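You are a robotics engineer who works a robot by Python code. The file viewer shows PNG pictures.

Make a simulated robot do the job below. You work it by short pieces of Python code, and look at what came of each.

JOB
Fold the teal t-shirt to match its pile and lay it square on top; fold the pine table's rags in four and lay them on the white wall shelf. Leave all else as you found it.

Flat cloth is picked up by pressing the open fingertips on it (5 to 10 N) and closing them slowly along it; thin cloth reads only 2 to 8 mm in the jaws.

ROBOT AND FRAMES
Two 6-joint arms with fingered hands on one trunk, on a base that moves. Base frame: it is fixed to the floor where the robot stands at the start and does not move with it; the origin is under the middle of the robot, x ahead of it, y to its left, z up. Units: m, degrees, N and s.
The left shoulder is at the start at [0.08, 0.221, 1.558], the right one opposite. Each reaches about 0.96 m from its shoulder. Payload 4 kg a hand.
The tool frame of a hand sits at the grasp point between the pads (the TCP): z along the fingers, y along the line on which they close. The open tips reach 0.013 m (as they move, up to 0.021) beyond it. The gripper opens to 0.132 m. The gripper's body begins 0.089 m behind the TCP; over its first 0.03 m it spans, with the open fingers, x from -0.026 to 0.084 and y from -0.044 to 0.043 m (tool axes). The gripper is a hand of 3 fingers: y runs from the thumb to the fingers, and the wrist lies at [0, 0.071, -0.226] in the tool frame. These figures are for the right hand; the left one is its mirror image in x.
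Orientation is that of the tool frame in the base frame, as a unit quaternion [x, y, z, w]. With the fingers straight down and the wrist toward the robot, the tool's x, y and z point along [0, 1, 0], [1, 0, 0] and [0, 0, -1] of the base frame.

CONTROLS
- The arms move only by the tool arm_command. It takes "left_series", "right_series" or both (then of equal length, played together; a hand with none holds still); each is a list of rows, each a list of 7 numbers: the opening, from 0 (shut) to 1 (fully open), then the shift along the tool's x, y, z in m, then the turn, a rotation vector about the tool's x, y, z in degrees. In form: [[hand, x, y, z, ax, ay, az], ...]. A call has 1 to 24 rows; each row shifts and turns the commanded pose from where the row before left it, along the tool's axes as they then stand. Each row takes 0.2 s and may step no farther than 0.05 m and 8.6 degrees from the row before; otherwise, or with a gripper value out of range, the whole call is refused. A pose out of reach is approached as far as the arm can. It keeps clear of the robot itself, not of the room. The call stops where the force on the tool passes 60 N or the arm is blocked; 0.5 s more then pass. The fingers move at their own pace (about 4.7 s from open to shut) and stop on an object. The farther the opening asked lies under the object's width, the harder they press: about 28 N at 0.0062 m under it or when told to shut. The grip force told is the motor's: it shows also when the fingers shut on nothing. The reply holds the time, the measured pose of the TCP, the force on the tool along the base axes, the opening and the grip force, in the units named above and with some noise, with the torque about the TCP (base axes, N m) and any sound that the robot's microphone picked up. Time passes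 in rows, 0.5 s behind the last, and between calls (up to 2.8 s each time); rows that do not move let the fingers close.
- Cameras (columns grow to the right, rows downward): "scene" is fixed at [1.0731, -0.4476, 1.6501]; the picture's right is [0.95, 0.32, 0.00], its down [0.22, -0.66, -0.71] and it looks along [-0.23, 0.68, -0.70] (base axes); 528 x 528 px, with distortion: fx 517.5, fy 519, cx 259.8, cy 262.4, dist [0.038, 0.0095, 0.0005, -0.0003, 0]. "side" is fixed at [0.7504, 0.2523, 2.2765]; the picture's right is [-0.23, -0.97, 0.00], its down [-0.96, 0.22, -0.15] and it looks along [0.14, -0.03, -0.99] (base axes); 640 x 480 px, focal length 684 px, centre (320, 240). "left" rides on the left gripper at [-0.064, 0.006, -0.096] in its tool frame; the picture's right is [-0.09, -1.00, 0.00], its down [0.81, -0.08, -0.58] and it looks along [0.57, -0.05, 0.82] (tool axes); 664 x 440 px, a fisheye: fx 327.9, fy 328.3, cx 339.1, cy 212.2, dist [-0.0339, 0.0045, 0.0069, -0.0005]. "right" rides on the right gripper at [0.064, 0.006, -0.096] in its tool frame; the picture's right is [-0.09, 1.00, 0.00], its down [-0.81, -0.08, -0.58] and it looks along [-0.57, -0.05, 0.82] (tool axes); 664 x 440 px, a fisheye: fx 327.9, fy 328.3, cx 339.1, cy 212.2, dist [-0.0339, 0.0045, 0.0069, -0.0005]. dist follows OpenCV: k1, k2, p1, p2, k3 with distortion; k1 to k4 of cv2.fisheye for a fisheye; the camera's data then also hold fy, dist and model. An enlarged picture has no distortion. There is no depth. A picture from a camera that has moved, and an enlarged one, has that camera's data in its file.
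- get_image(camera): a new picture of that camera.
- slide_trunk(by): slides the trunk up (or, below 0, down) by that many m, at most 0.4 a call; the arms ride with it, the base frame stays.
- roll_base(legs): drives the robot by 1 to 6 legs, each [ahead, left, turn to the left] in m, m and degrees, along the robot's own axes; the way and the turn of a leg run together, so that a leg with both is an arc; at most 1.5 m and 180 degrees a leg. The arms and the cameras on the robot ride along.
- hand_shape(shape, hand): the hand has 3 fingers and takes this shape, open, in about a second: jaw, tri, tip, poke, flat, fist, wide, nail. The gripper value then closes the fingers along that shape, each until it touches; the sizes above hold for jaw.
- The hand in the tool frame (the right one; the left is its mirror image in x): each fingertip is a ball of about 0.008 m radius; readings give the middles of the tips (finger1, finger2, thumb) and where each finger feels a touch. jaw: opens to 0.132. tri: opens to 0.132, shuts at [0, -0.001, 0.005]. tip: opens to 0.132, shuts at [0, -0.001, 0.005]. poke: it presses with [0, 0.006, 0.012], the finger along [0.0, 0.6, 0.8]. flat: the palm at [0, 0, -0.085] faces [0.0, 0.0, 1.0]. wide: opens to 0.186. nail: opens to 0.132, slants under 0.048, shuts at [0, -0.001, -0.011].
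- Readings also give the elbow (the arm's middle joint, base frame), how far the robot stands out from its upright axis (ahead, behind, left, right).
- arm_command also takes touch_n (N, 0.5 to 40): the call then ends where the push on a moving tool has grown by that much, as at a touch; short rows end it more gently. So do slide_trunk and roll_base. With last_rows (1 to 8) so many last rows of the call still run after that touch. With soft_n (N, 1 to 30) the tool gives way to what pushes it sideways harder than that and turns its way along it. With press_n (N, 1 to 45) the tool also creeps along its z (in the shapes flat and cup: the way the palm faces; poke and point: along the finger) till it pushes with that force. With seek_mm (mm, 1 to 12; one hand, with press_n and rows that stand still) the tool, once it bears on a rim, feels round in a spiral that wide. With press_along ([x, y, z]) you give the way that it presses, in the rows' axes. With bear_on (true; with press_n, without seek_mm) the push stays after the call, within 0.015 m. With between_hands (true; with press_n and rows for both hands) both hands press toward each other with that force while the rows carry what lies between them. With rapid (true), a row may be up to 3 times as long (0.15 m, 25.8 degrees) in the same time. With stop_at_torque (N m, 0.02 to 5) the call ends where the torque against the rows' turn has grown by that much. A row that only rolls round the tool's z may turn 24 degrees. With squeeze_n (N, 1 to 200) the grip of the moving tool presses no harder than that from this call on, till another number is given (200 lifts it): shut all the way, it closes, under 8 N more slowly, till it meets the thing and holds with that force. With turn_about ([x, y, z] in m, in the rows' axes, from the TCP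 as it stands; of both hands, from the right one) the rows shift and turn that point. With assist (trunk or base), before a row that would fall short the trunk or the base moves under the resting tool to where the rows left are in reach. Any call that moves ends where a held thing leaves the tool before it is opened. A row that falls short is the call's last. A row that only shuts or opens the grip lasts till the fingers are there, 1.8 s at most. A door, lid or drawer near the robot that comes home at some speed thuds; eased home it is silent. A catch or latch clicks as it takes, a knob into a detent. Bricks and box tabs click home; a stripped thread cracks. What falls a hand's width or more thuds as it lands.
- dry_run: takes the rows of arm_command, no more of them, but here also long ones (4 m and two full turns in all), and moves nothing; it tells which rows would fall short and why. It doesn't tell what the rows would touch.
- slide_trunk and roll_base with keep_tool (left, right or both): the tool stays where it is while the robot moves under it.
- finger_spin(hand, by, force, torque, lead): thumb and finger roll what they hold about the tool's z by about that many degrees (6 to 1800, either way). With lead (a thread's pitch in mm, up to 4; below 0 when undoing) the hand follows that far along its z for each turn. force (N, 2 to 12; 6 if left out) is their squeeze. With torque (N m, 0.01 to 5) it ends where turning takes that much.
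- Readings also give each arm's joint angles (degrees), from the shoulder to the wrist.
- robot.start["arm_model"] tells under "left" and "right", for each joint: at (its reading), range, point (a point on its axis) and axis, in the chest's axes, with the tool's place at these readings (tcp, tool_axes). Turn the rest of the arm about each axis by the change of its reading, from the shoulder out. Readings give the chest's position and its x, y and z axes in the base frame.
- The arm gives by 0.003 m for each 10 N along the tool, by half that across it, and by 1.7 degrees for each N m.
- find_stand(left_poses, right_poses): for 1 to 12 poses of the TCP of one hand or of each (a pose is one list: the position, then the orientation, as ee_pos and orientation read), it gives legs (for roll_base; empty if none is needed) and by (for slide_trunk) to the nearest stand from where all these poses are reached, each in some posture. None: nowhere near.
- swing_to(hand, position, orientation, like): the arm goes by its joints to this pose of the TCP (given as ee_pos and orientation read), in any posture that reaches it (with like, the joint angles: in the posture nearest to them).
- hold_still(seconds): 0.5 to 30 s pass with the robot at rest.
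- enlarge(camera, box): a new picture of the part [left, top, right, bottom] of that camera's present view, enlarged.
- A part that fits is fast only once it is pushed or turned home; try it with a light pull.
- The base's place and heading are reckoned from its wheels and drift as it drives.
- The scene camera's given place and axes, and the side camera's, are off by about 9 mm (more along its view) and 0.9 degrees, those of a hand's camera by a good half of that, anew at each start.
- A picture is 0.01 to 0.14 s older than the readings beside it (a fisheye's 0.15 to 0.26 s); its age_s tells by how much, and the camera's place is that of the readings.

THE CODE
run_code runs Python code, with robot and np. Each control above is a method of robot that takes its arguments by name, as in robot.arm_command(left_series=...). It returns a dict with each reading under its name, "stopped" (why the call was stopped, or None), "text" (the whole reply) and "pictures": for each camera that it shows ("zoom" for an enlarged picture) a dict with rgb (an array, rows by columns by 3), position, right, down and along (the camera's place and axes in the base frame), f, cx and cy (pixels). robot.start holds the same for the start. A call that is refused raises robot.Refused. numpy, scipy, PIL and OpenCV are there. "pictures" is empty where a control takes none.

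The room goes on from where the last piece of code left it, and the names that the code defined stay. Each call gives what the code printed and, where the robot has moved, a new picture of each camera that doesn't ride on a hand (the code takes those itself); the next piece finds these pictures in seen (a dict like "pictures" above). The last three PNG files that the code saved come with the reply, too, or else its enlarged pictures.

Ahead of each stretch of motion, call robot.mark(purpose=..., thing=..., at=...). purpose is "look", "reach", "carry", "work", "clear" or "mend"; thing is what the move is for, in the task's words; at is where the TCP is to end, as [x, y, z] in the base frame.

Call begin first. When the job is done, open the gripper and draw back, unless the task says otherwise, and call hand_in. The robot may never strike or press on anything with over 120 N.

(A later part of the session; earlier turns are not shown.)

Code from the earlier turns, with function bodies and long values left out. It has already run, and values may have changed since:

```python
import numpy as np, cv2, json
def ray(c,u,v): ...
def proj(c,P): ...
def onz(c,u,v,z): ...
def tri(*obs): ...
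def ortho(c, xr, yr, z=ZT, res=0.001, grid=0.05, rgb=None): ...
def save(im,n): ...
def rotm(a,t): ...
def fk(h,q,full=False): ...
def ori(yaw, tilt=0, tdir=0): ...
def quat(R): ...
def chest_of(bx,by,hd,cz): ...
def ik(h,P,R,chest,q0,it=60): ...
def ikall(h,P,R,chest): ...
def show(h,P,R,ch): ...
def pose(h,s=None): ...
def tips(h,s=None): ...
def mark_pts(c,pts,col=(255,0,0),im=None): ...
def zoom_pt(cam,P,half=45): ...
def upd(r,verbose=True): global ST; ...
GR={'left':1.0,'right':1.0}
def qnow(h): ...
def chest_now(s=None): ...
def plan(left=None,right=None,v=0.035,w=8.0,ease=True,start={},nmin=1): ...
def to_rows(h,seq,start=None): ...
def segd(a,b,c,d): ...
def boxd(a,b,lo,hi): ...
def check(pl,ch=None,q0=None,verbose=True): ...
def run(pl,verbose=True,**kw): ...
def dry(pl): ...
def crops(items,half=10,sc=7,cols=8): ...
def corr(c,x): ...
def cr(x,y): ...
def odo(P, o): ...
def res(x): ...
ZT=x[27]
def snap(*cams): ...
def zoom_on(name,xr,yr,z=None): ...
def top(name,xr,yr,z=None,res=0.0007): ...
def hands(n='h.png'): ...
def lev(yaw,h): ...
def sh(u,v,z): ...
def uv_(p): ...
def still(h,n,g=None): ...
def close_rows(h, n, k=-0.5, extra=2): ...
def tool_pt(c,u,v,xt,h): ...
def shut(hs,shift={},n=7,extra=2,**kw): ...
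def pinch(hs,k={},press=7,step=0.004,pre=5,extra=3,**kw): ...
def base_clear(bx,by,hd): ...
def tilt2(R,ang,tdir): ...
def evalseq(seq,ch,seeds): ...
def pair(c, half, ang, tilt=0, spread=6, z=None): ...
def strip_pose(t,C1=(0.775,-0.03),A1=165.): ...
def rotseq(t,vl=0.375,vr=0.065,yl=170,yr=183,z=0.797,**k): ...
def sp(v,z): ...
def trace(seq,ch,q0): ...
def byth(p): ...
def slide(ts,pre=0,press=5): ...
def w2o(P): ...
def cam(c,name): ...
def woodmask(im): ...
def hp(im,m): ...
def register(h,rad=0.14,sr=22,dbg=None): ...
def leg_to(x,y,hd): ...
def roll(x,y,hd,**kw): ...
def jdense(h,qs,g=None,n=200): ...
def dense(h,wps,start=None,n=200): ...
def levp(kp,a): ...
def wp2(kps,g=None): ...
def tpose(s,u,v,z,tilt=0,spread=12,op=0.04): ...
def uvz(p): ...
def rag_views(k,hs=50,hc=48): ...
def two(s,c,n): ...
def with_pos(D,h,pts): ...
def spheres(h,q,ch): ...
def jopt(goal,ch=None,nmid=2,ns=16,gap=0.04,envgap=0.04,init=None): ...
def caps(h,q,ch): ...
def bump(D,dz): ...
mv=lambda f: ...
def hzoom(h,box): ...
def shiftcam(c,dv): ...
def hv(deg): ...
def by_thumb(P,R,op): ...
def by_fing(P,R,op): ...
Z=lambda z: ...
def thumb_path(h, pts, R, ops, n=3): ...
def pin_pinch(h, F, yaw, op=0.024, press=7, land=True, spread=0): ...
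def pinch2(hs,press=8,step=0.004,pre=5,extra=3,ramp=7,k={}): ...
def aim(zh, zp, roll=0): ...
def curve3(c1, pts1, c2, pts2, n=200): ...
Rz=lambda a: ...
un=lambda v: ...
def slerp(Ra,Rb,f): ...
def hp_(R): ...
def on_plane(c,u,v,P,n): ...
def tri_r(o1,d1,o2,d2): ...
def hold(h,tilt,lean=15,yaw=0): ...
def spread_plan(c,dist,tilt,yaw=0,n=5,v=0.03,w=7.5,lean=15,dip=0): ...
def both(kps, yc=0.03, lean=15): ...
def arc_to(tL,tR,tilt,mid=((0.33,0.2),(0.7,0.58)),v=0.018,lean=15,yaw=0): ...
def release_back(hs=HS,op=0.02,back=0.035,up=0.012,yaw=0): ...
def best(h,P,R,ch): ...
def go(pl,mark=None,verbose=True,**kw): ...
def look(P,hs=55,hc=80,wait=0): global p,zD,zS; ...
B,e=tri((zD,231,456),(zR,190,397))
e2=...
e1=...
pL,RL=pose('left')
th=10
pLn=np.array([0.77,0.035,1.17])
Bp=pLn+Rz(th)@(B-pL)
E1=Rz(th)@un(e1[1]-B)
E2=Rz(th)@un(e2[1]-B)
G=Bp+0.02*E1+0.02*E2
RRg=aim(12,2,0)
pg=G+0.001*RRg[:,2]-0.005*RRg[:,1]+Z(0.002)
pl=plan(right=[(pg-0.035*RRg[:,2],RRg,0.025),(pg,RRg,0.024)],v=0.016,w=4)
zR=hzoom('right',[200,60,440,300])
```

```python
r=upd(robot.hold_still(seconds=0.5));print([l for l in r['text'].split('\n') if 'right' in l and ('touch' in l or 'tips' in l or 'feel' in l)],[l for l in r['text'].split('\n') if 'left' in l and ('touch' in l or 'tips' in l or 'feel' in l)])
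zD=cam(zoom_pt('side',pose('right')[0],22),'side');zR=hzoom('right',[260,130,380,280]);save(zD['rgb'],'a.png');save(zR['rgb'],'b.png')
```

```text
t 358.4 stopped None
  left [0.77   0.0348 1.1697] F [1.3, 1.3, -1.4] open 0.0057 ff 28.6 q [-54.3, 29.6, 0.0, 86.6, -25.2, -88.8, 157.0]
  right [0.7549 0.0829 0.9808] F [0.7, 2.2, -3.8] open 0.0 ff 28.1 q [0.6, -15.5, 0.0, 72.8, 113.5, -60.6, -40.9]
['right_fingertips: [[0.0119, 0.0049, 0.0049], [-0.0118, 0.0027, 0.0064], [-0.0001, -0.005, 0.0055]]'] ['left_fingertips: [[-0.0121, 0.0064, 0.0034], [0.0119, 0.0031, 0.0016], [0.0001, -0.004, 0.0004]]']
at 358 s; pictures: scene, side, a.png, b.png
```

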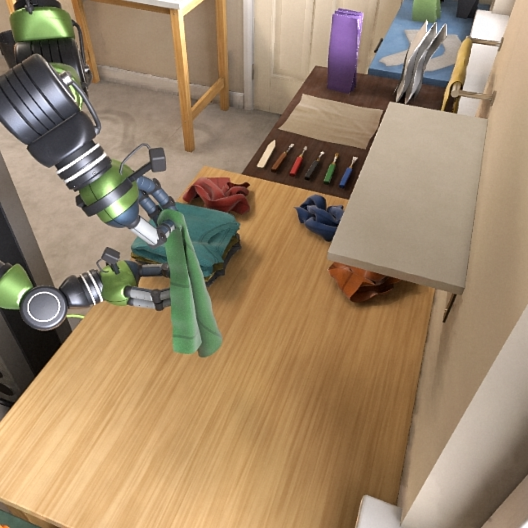

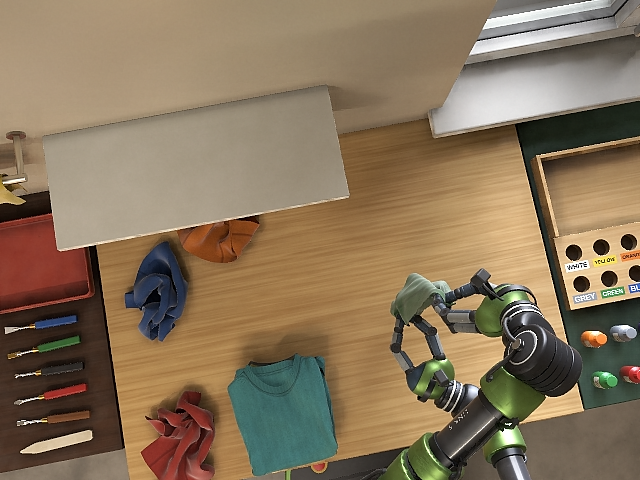

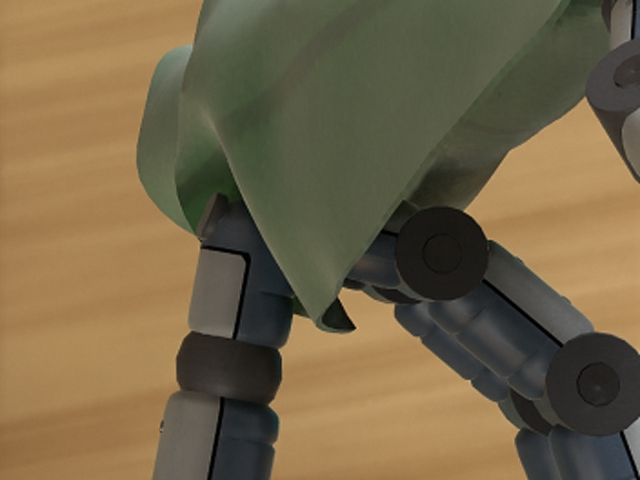

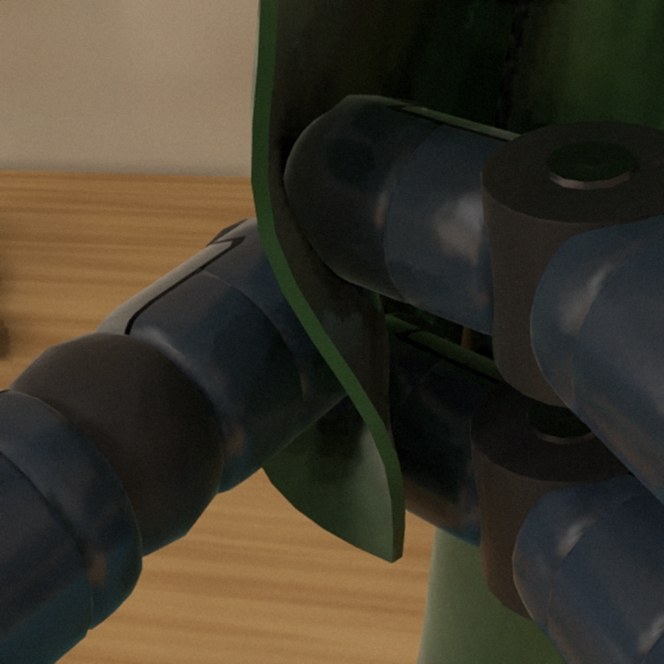

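```python
pL,RL=pose('left');pR,RR=pose('right')
RRm=ori(-8,70,12);Lm=ori(95,12,0)
pl=plan(left=[([0.765,0.11,1.15],slerp(RL,Lm,0.6),0),([0.755,0.17,1.125],Lm,0)],right=[([0.765,0.04,1.03],slerp(RR,RRm,0.45),0),([0.78,0.02,1.12],RRm,0)],v=0.026,w=7);check(pl)
print([round(float(np.linalg.norm(a[0]-b[0])),3) for a,b in zip(pl['left'],pl['right'])],RRm[:,1])
r=go(pl,('mend','green rag: untwist','right'));look([0.77,0.08,1.03],60,85,0.5)
```

```text
rows 13 bad [] 0 margin {'left': (17, 5, 0), 'right': (22, 2, 12)} dq {'left': 6, 'right': 10} arms (np.float64(0.06), 'fing', 'cam', 10) env (np.float64(0.134), 'R', 'wrist', 'table', 0) qend {'left': [-25, 8, 114, 29, -90, 124], 'right': [2, -18, 125, 20, -80, -1]}
[0.189, 0.178, 0.164, 0.153, 0.145, 0.138, 0.135, 0.133, 0.134, 0.137, 0.143, 0.149, 0.152] [ 0.3855 -0.2677  0.883 ]
rows 13 bad [] 0 margin {'left': (17, 5, 0), 'right': (22, 2, 12)} dq {'left': 6, 'right': 10} arms (np.float64(0.06), 'fing', 'cam', 10) env (np.float64(0.134), 'R', 'wrist', 'table', 0) qend {'left': [-25, 8, 114, 29, -90, 124], 'right': [2, -18, 125, 20, -80, -1]}
t 361.7 stopped None
  left [0.7551 0.1709 1.1259] F [-0.5, 0.0, -0.4] open 0.0053 ff 28.1 q [-25.5, 7.2, 0.0, 115.3, 28.8, -89.9, 124.8]
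  right [0.7798 0.0201 1.1204] F [1.5, 1.3, -2.9] open 0.0 ff 27.8 q [2.3, -18.7, 0.0, 126.1, 19.9, -79.7, -0.9]
  >> ["left joints allow a turn about the tool's z of: [40.0, -40.0]", "right joints allow a turn about the tool's z of: [160.0, -180.0]"]
at 363 s; pictures: scene, side, a.png, b.png
```

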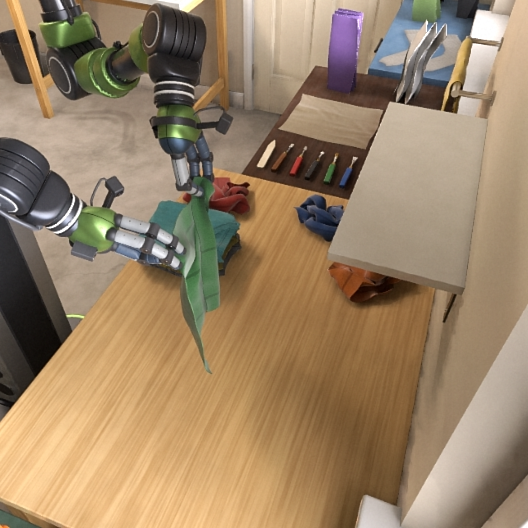

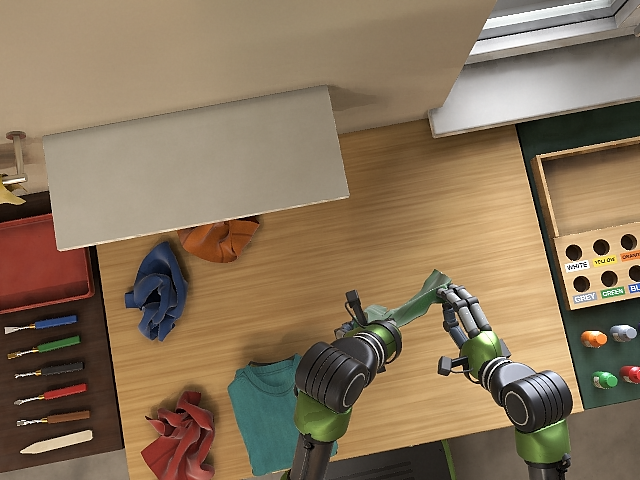

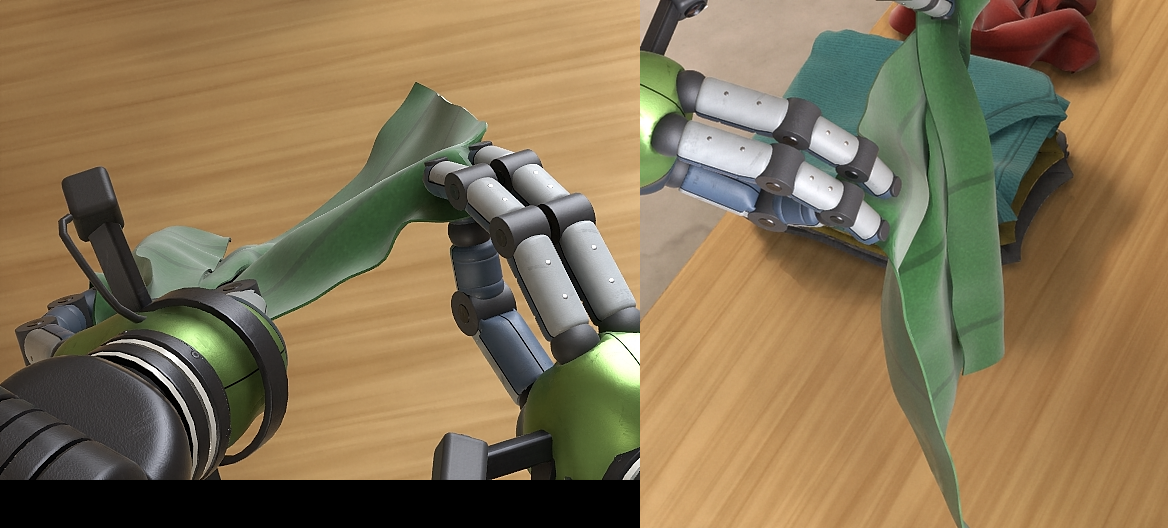

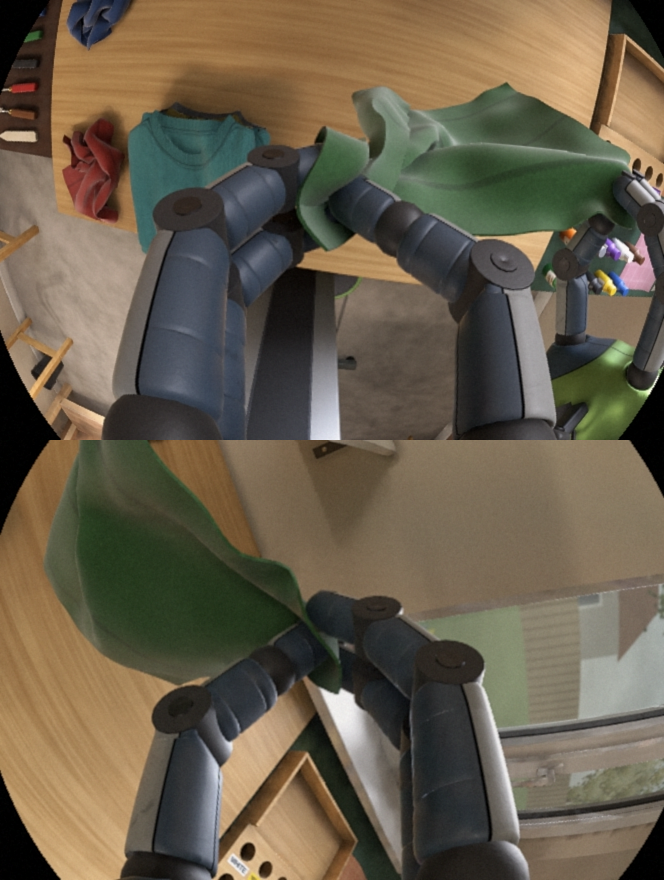

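```python
pL,RL=pose('left');RLn=aim(-26,-4,180)
robot.mark(purpose='clear',thing='green rag',at=[0.72,0.21,1.14])
upd(robot.arm_command(left_series=still('left',1,0.03/0.132)),False);GR['left']=0.03/0.132
r=go(plan(left=[(pL+[-0.01,0.015,0.02],RL,0.03),([0.715,0.21,1.135],slerp(RL,ori(60,45,-25),0.6),0.03)],v=0.022,w=7));look([0.78,0.03,1.0],55,85,1.5)
```

```text
rows 7 bad [] 0 margin {'left': (18, 2, 6)} dq {'left': 8} arms (np.float64(0.062), 'fing', 'cam', 2) env (np.float64(0.231), 'L', 'fing', 'shelf', 0) qend {'left': [-20, -9, 129, 38, -86, 92]}
t 366.7 stopped None
  left [0.715  0.21   1.1355] F [0.8, 1.4, -0.4] open 0.03 ff 0.0 q [-20.0, -9.5, 0.0, 129.9, 37.8, -85.7, 92.6]
  right [0.7795 0.0207 1.1206] F [1.1, 1.0, -3.3] open 0.0 ff 28.6 q [2.3, -18.6, 0.0, 126.0, 20.0, -79.7, -0.9]
  >> ["left joints allow a turn about the tool's z of: [40.0, -60.0]"]
at 370 s; pictures: scene, side, a.png, b.png
```

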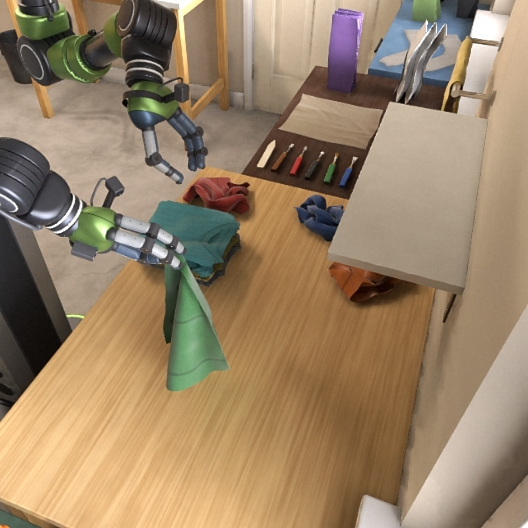

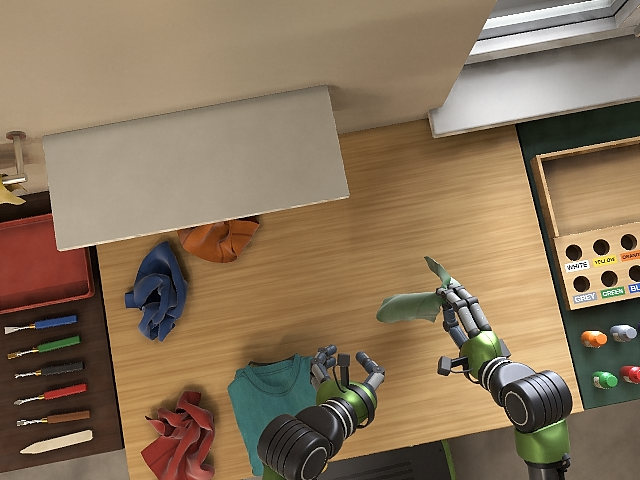

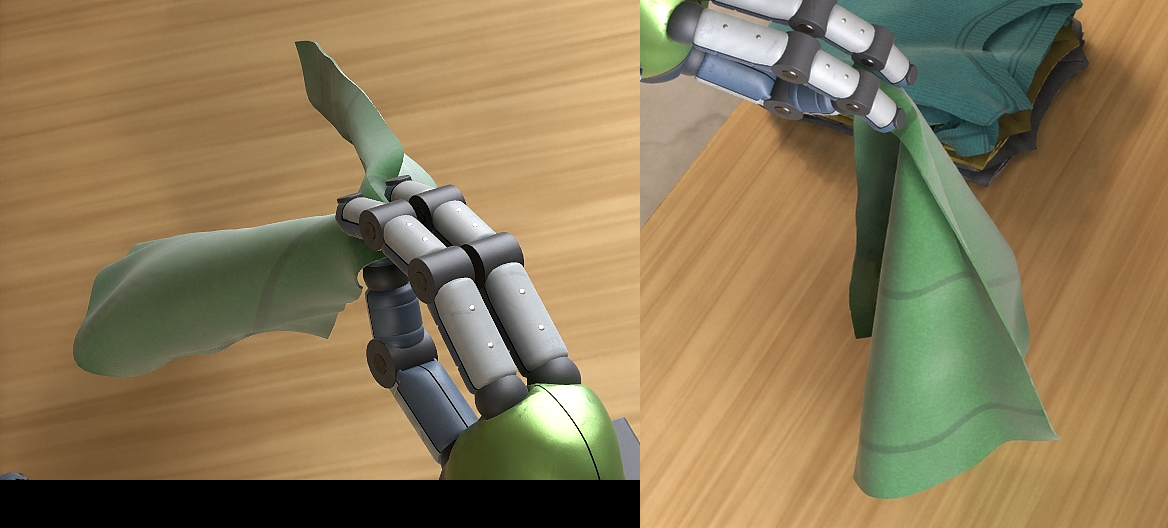

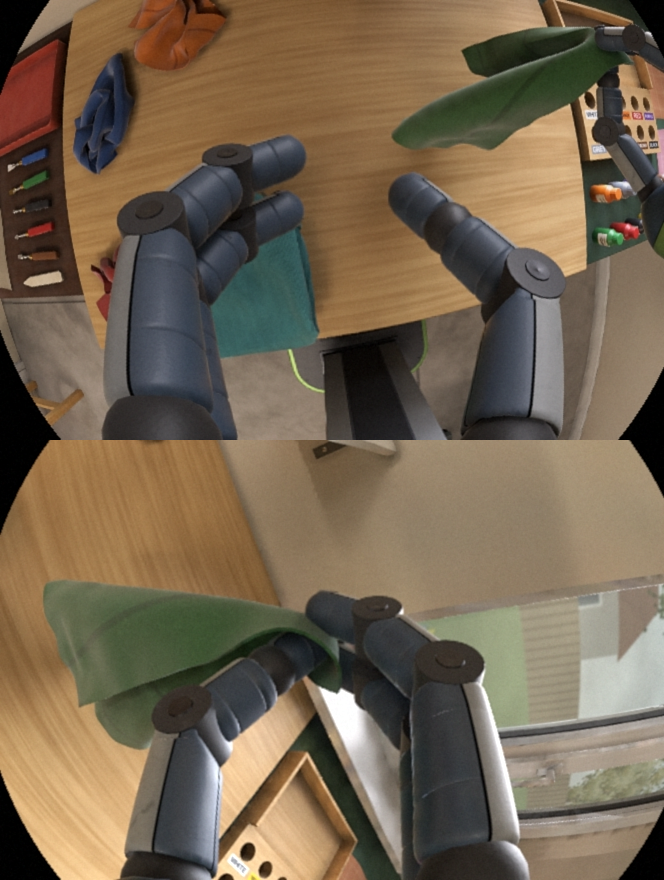

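```python
pL,RL=pose('left');pR,RR=pose('right')
RRn=ori(-133,38,-73);pRn=np.array([0.78,0.03,1.17]);RLn=aim(-24,-4,180);pLn=np.array([0.695,0.105,0.98])
Rmid=ori(-65,42,-10)
pl=plan(left=[([0.69,0.19,1.08],slerp(RL,ori(50,65,-35),0.7),0.03),([0.685,0.14,1.01],slerp(ori(50,65,-35),RLn,0.6),0.028),(pLn,RLn,0.026)],right=[([0.785,0.02,1.155],slerp(RR,Rmid,0.65),0),([0.785,0.025,1.17],slerp(Rmid,RRn,0.3),0),(pRn,RRn,0)],v=0.025,w=6.5)
r=go(pl,('reach','second corner of the green rag','left'));look([0.775,0.06,0.98],50,55,1.5);zL=hzoom('left',[230,30,470,270]);save(zL['rgb'],'c.png')
```

```text
rows 21 bad [] 0 margin {'left': (18, 2, 0), 'right': (16, 2, 7)} dq {'left': 11, 'right': 8} arms (np.float64(0.074), 'fing', 'cam', 0) env (np.float64(0.092), 'L', 'wrist', 'pile', 20) qend {'left': [-40, -14, 76, 134, -33, -47], 'right': [-23, 7, 120, -16, -93, 139]}
t 379.1 stopped None
  left [0.6952 0.1059 0.9794] F [2.3, 4.9, -1.6] open 0.0262 ff 0.1 q [-40.6, -14.4, 0.0, 76.4, 134.0, -33.7, -48.1]
  right [0.7801 0.0302 1.1697] F [-0.1, -0.8, -0.7] open 0.0 ff 28.5 q [-23.6, 6.4, 0.0, 120.9, -16.3, -93.8, 138.5]
  >> ["left joints allow a turn about the tool's z of: [30.0, -30.0]", "right joints allow a turn about the tool's z of: [30.0, -30.0]"]
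at 383 s; pictures: scene, side, a.png, b.png, c.png
```

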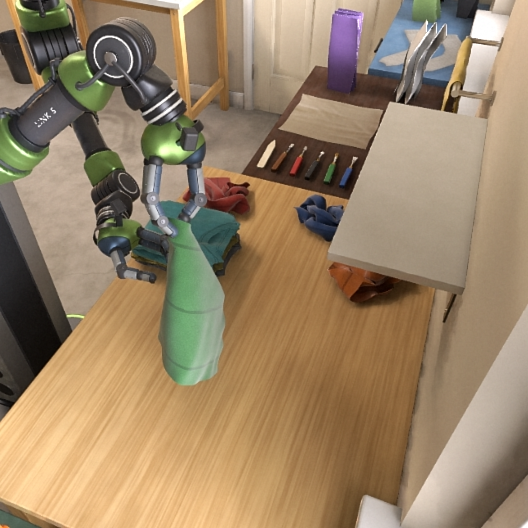

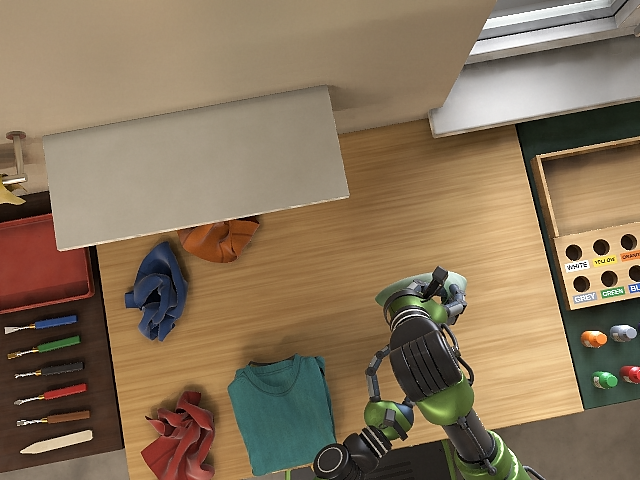

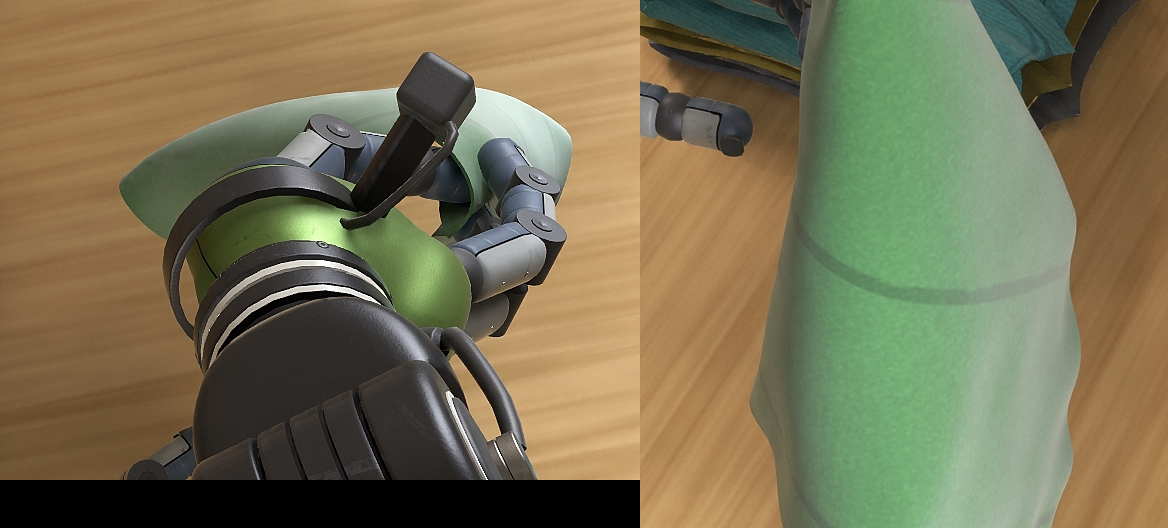

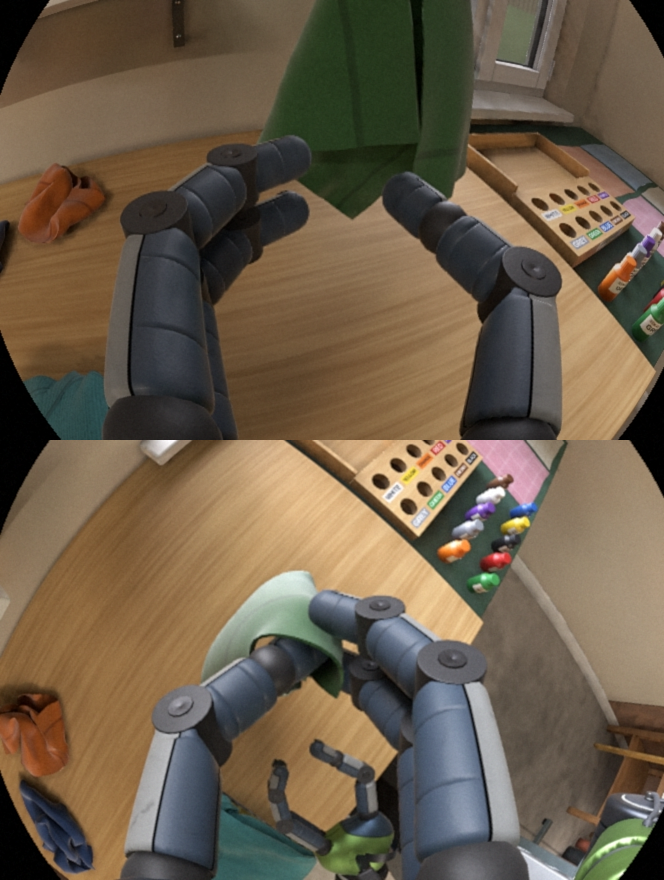

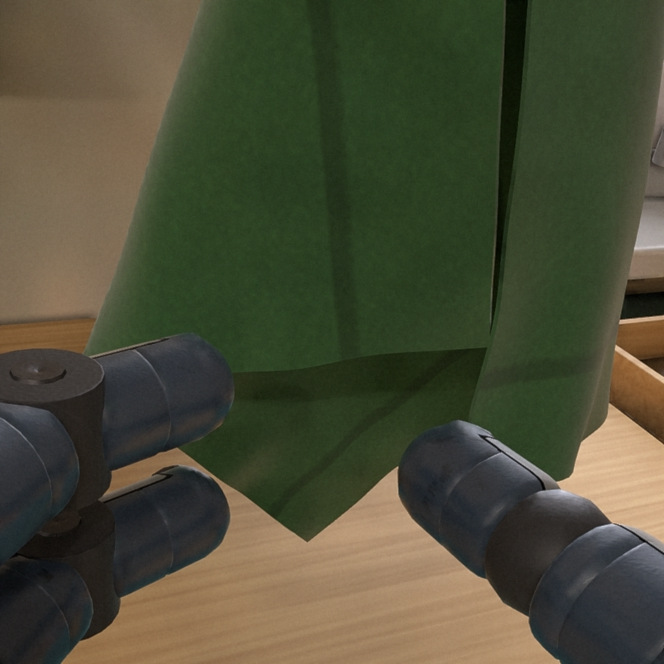

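```python
pR,RR=pose('right');RRn=ori(-85,42,-92)
r=go(plan(right=[([0.78,0.02,1.165],RRn,0)],v=0.02,w=5.5),('work','green rag: present its corner'));look([0.775,0.05,0.98],50,55,1.5);zL=hzoom('left',[230,30,470,270]);save(zL['rgb'],'c.png')
```

```text
rows 12 bad [('right', 6, np.float64(0.002)), ('right', 7, np.float64(0.025)), ('right', 8, np.float64(0.046)), ('right', 9, np.float64(0.069))] 6 margin {'right': (0, 4, 6)} dq {'right': 4} arms (np.float64(0.163), 'cam', 'upper', 11) env (np.float64(0.091), 'L', 'wrist', 'pile', 0) qend {'right': [-18, 21, 103, -1, -115, 105]}
NOT RUN right hand would fall short: row 8, 9, 10, 11 (row 8: joint 5 at its end (1 is at the shoulder); short by 0.001 m and 6.0 degrees; no clear posture reaches the last pose from here; it does with the base 0.0 m ahead and -0.3 to the left; it does with the tool turned by [3.0, -22.0, 20.0] degrees about the base axes; with assist the robot looks for a place from which the rows are in reach)
right fingertips at the last pose, as now bent (base frame): [[0.792, 0.013, 1.164], [0.768, 0.013, 1.163], [0.779, 0.019, 1.16]]
at 387 s; pictures: scene, side, a.png, b.png, c.png
```

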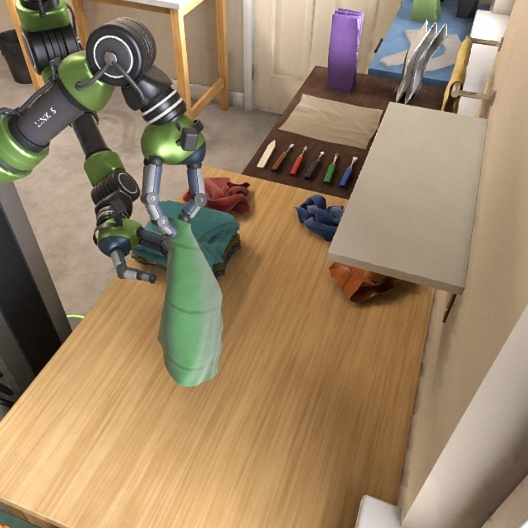

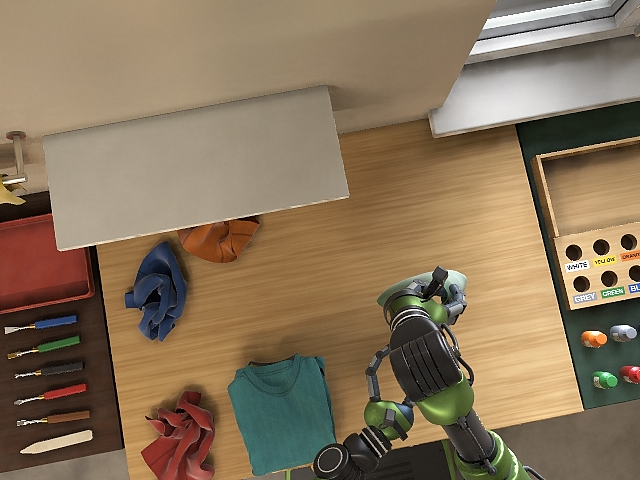

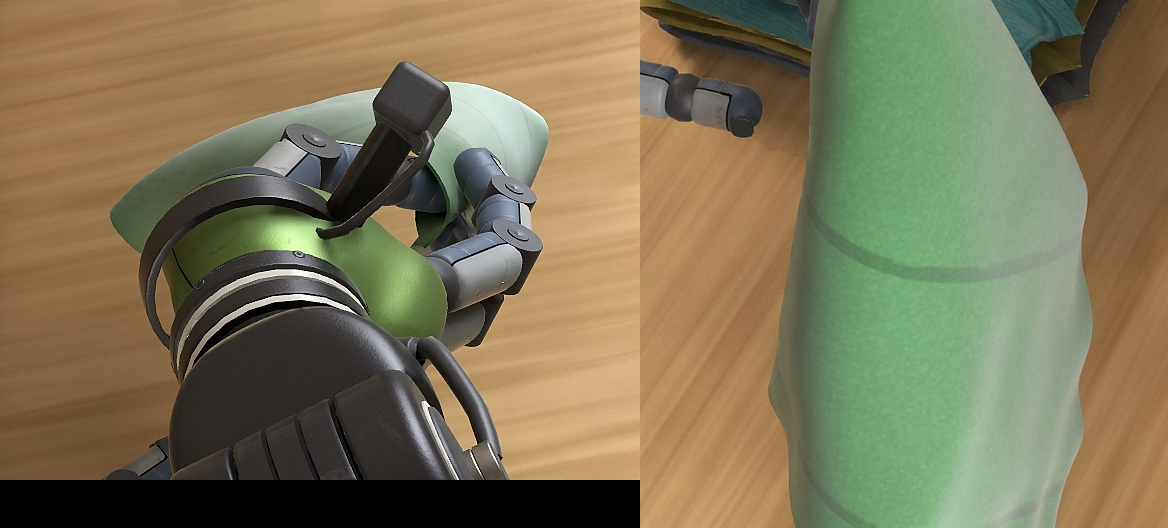

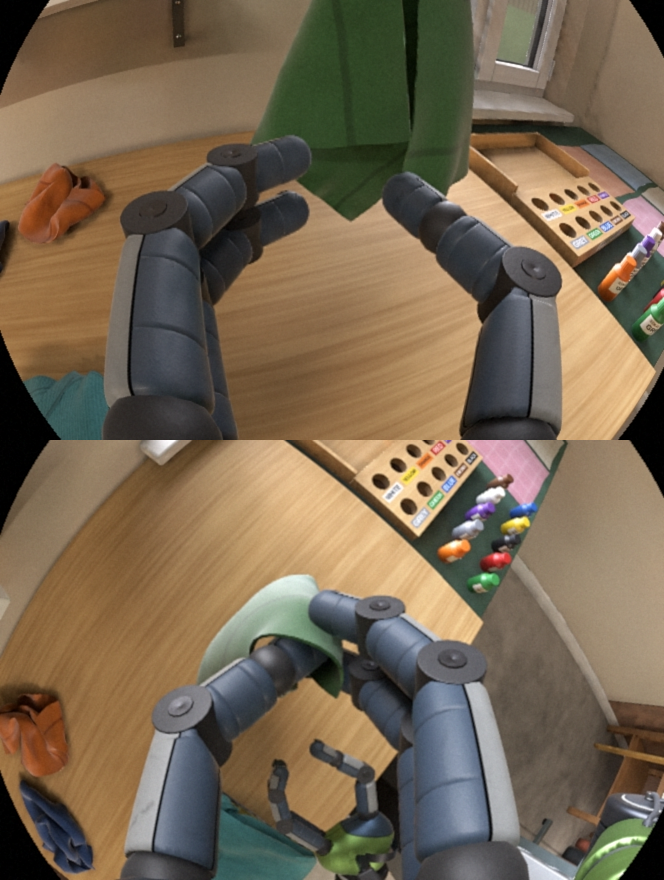

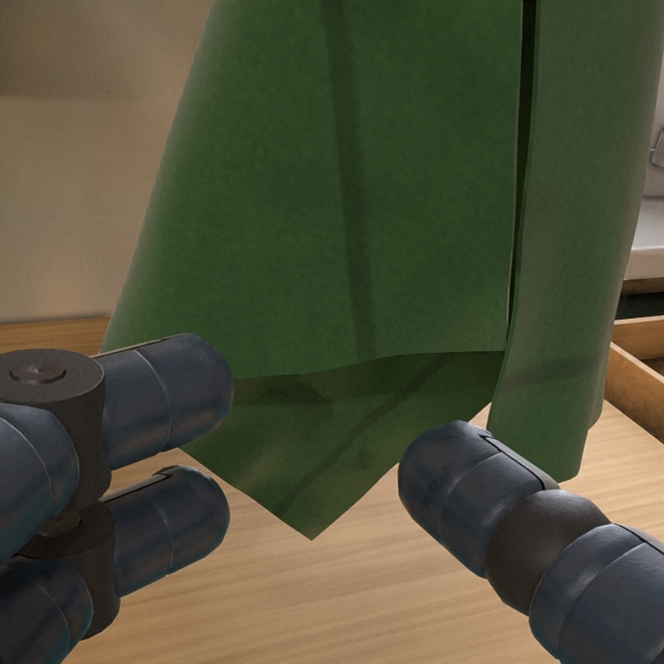

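```python
ch=chest_now()
for yw in(-100,-115,-130):
    for t in(0,12,25):
        print(yw,t,[best('right',[0.78,0.02,1.16],tilt2(ori(yw,t,yw),e,yw+90),ch) for e in(0,10)])
```

```text
-100 0 [[3, 15, 113, 44, -114, 121], [2, 9, 120, 40, -107, 114]]
-100 12 [None, [-5, 11, 119, 26, -111, 116]]
-100 25 [None, [-12, 13, 116, 11, -114, 117]]
-115 0 [[2, 12, 116, 38, -106, 131], [0, 7, 122, 32, -100, 126]]
-115 12 [[-4, 16, 113, 26, -112, 133], [-7, 11, 119, 19, -106, 129]]
-115 25 [None, [-13, 15, 113, 6, -111, 130]]
-130 0 [[1, 10, 119, 30, -100, 142], [-3, 6, 124, 22, -94, 138]]
-130 12 [[-5, 15, 114, 21, -107, 144], [-9, 11, 119, 12, -102, 141]]
-130 25 [[-9, 20, 106, 11, -114, 145], [-13, 17, 111, 1, -109, 142]]
at 387 s; pictures: none, as the robot has not moved
```

```python
RRn=ori(-118,9,-118)
r=go(plan(right=[([0.785,0.02,1.16],RRn,0)],v=0.02,w=5),('work','green rag: present its corner'));look([0.775,0.05,0.98],50,55,1.5);zL=hzoom('left',[230,30,470,270]);save(zL['rgb'],'c.png')
```

```text
rows 9 bad [] 0 margin {'right': (6, 4, 7)} dq {'right': 6} arms (np.float64(0.181), 'cam', 'fore', 0) env (np.float64(0.091), 'L', 'wrist', 'pile', 0) qend {'right': [-3, 15, 113, 28, -109, 134]}
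t 389.3 stopped None
  left [0.695  0.1057 0.9794] F [2.4, 4.7, -1.6] open 0.0262 ff 0.1 q [-40.7, -14.4, 0.0, 76.5, 134.1, -33.7, -48.2]
  right [0.7848 0.0192 1.1606] F [-0.1, -0.2, 0.0] open 0.0 ff 27.9 q [-2.5, 14.9, 0.0, 114.3, 28.6, -109.6, 134.4]
  >> ["right joints allow a turn about the tool's z of: [40.0, -10.0]"]
at 393 s; pictures: scene, side, a.png, b.png, c.png
```

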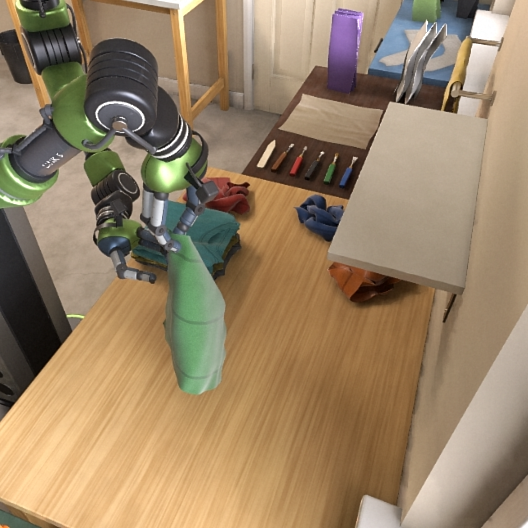

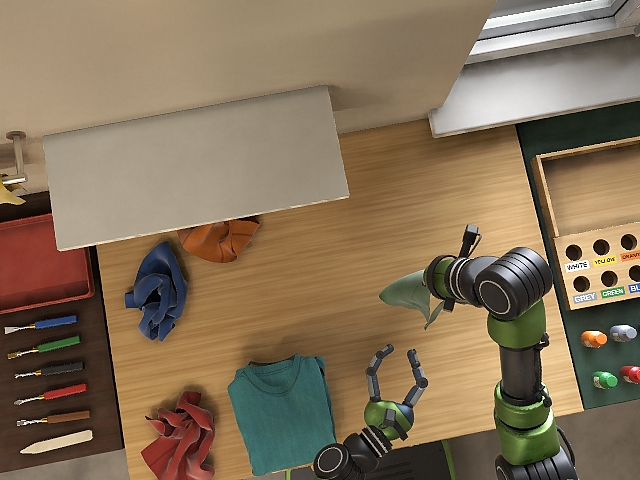

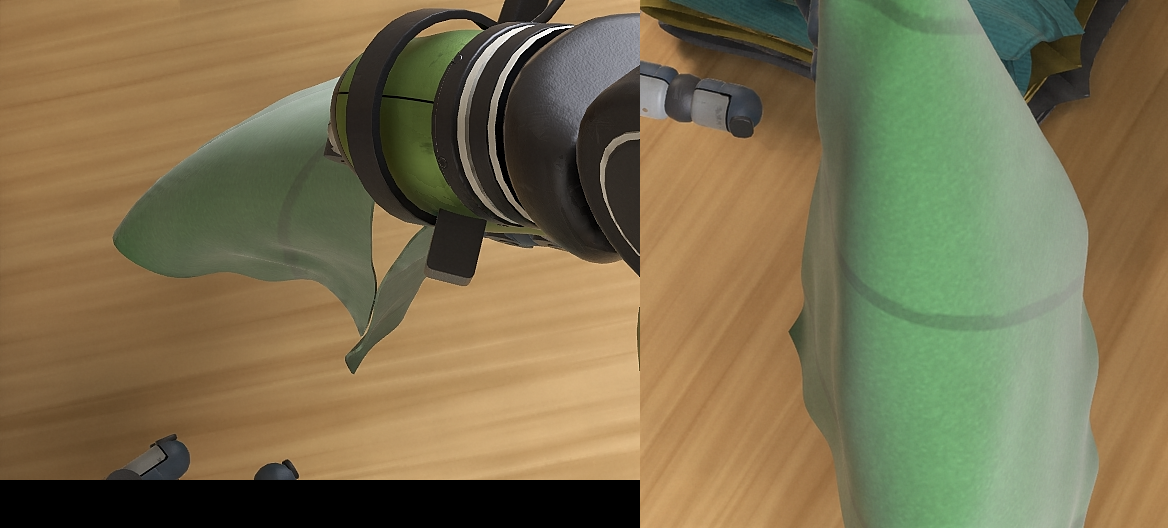

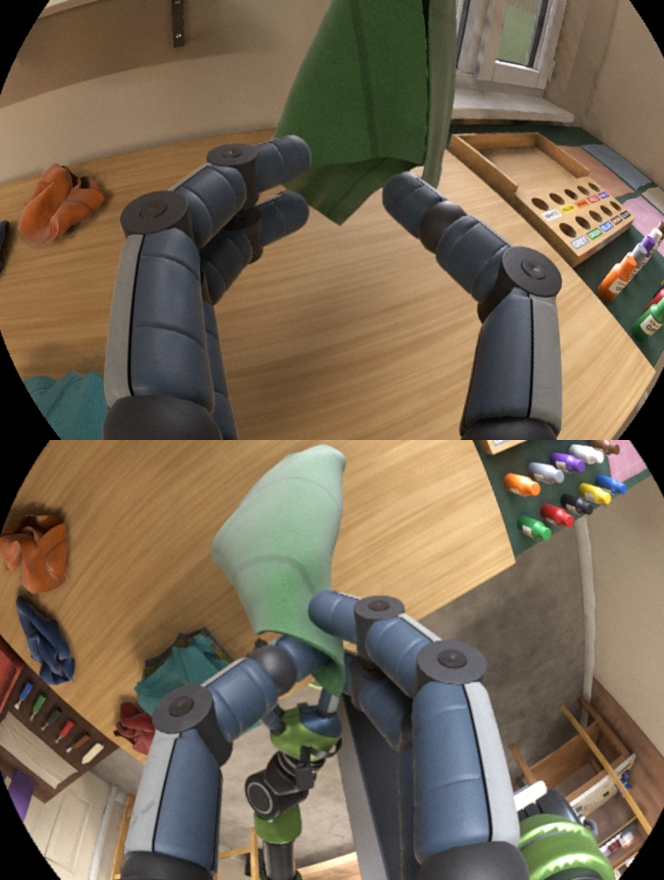

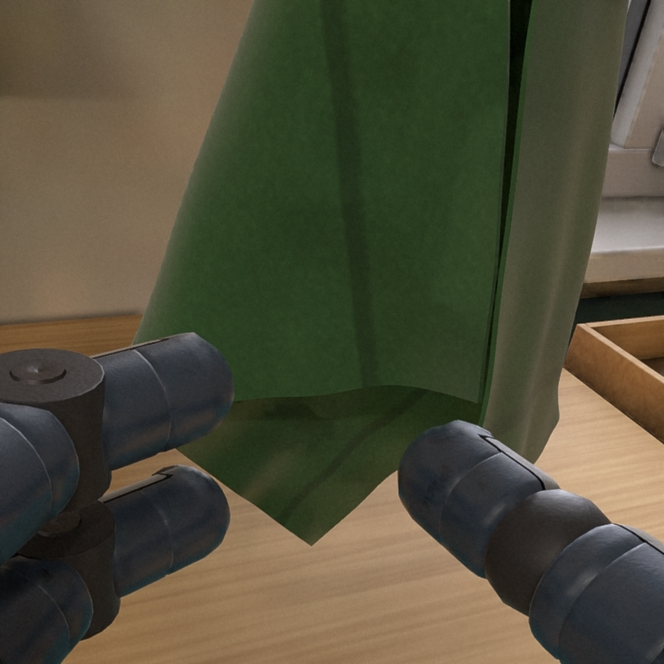

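```python
def allq(h,P,R,ch): return [np.round(q).astype(int).tolist() for q in ikall(h,P,R,ch)]
for P_ in([0.80,-0.03,1.15],[0.74,0.05,1.15]):
  print(P_)
  for yw in(-30,-50,-70,-90):
    print(yw,[best('right',P_,ori(yw,t,yw),ch) for t in(60,75,90)])
for zh in(-10,10,30,50): print(zh,allq('left',[0.77,0.0,0.96],aim(zh,0,180),ch),allq('left',[0.77,0.0,0.96],aim(zh,-20,180),ch))
```

```text
[0.8, -0.03, 1.15]
-30 [[-14, -4, 124, -14, -105, 38], [-19, -10, 122, -26, -87, 45], [-23, -14, 116, -40, -71, 56]]
-50 [[-19, 3, 116, -20, -111, 60], [-25, -1, 113, -34, -99, 65], [-29, -3, 106, -49, -90, 73]]
-70 [None, [-26, 9, 100, -37, -109, 83], [-29, 8, 92, -51, -104, 88]]
-90 [None, None, [-26, 20, 75, -49, -114, 103]]
[0.74, 0.05, 1.15]
-30 [[-32, -7, 127, -19, -109, 54], [-39, -13, 124, -32, -96, 61], [-44, -15, 117, -47, -85, 71]]
-50 [None, [-41, -2, 114, -37, -108, 78], [-45, -3, 106, -51, -102, 84]]
-70 [None, None, [-42, 8, 92, -51, -114, 96]]
-90 [None, None, None]
-10 [[-54, 16, 34, 7, 41, 85]] [[-53, 6, 64, 13, 5, 91]]
10 [] [[-61, 15, 51, -101, -29, -145], [-61, 15, 51, 79, 29, 35]]
30 [] []
50 [] []
at 393 s; pictures: none, as the robot has not moved
```

```python
qg=np.array(best('right',[0.80,-0.03,1.16],ori(-70,86,-70),ch),float);print(qg)
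Pj,Rj,Gj=jdense('right',[qg],0);print(Pj[::40].round(3));print([Rj[i].as_matrix()[:,0].round(2) for i in range(0,201,40)])
```

```text
[ -28.    9.   96.  -48. -106.   85.]
[[ 0.785  0.019  1.161]
 [ 0.79  -0.001  1.133]
 [ 0.792 -0.022  1.12 ]
 [ 0.794 -0.038  1.122]
 [ 0.798 -0.043  1.138]
 [ 0.802 -0.034  1.164]]
[array([ 0.89, -0.47,  0.  ]), array([ 0.92, -0.38,  0.12]), array([ 0.96, -0.23,  0.19]), array([ 0.98, -0.03,  0.2 ]), array([0.98, 0.16, 0.14]), array([0.94, 0.33, 0.01])]
at 393 s; pictures: none, as the robot has not moved
```

```python
r=go(plan(right=(Pj,Rj,Gj),v=0.02,w=6),('work','green rag: present its corner'));look([0.79,-0.02,0.98],55,65,1.5);zL=hzoom('left',[280,30,520,270]);save(zL['rgb'],'c.png')
```

```text
rows 17 bad [] 0 margin {'right': (6, 4, 0)} dq {'right': 6} arms (np.float64(0.112), 'cam', 'fore', 16) env (np.float64(0.091), 'L', 'wrist', 'pile', 0) qend {'right': [-28, 9, 96, -48, -106, 85]}
t 396.6 stopped None
  left [0.695  0.1061 0.9794] F [2.4, 5.0, -1.6] open 0.0262 ff 0.0 q [-40.6, -14.4, 0.0, 76.4, 134.0, -33.7, -48.1]
  right [ 0.802  -0.033   1.1634] F [-0.5, -0.4, -3.9] open 0.0 ff 28.5 q [-28.2, 8.7, 0.0, 96.6, -48.0, -106.5, 85.1]
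  >> ["right joints allow a turn about the tool's z of: [80.0, -10.0]"]
at 399 s; pictures: scene, side, a.png, b.png, c.png
```

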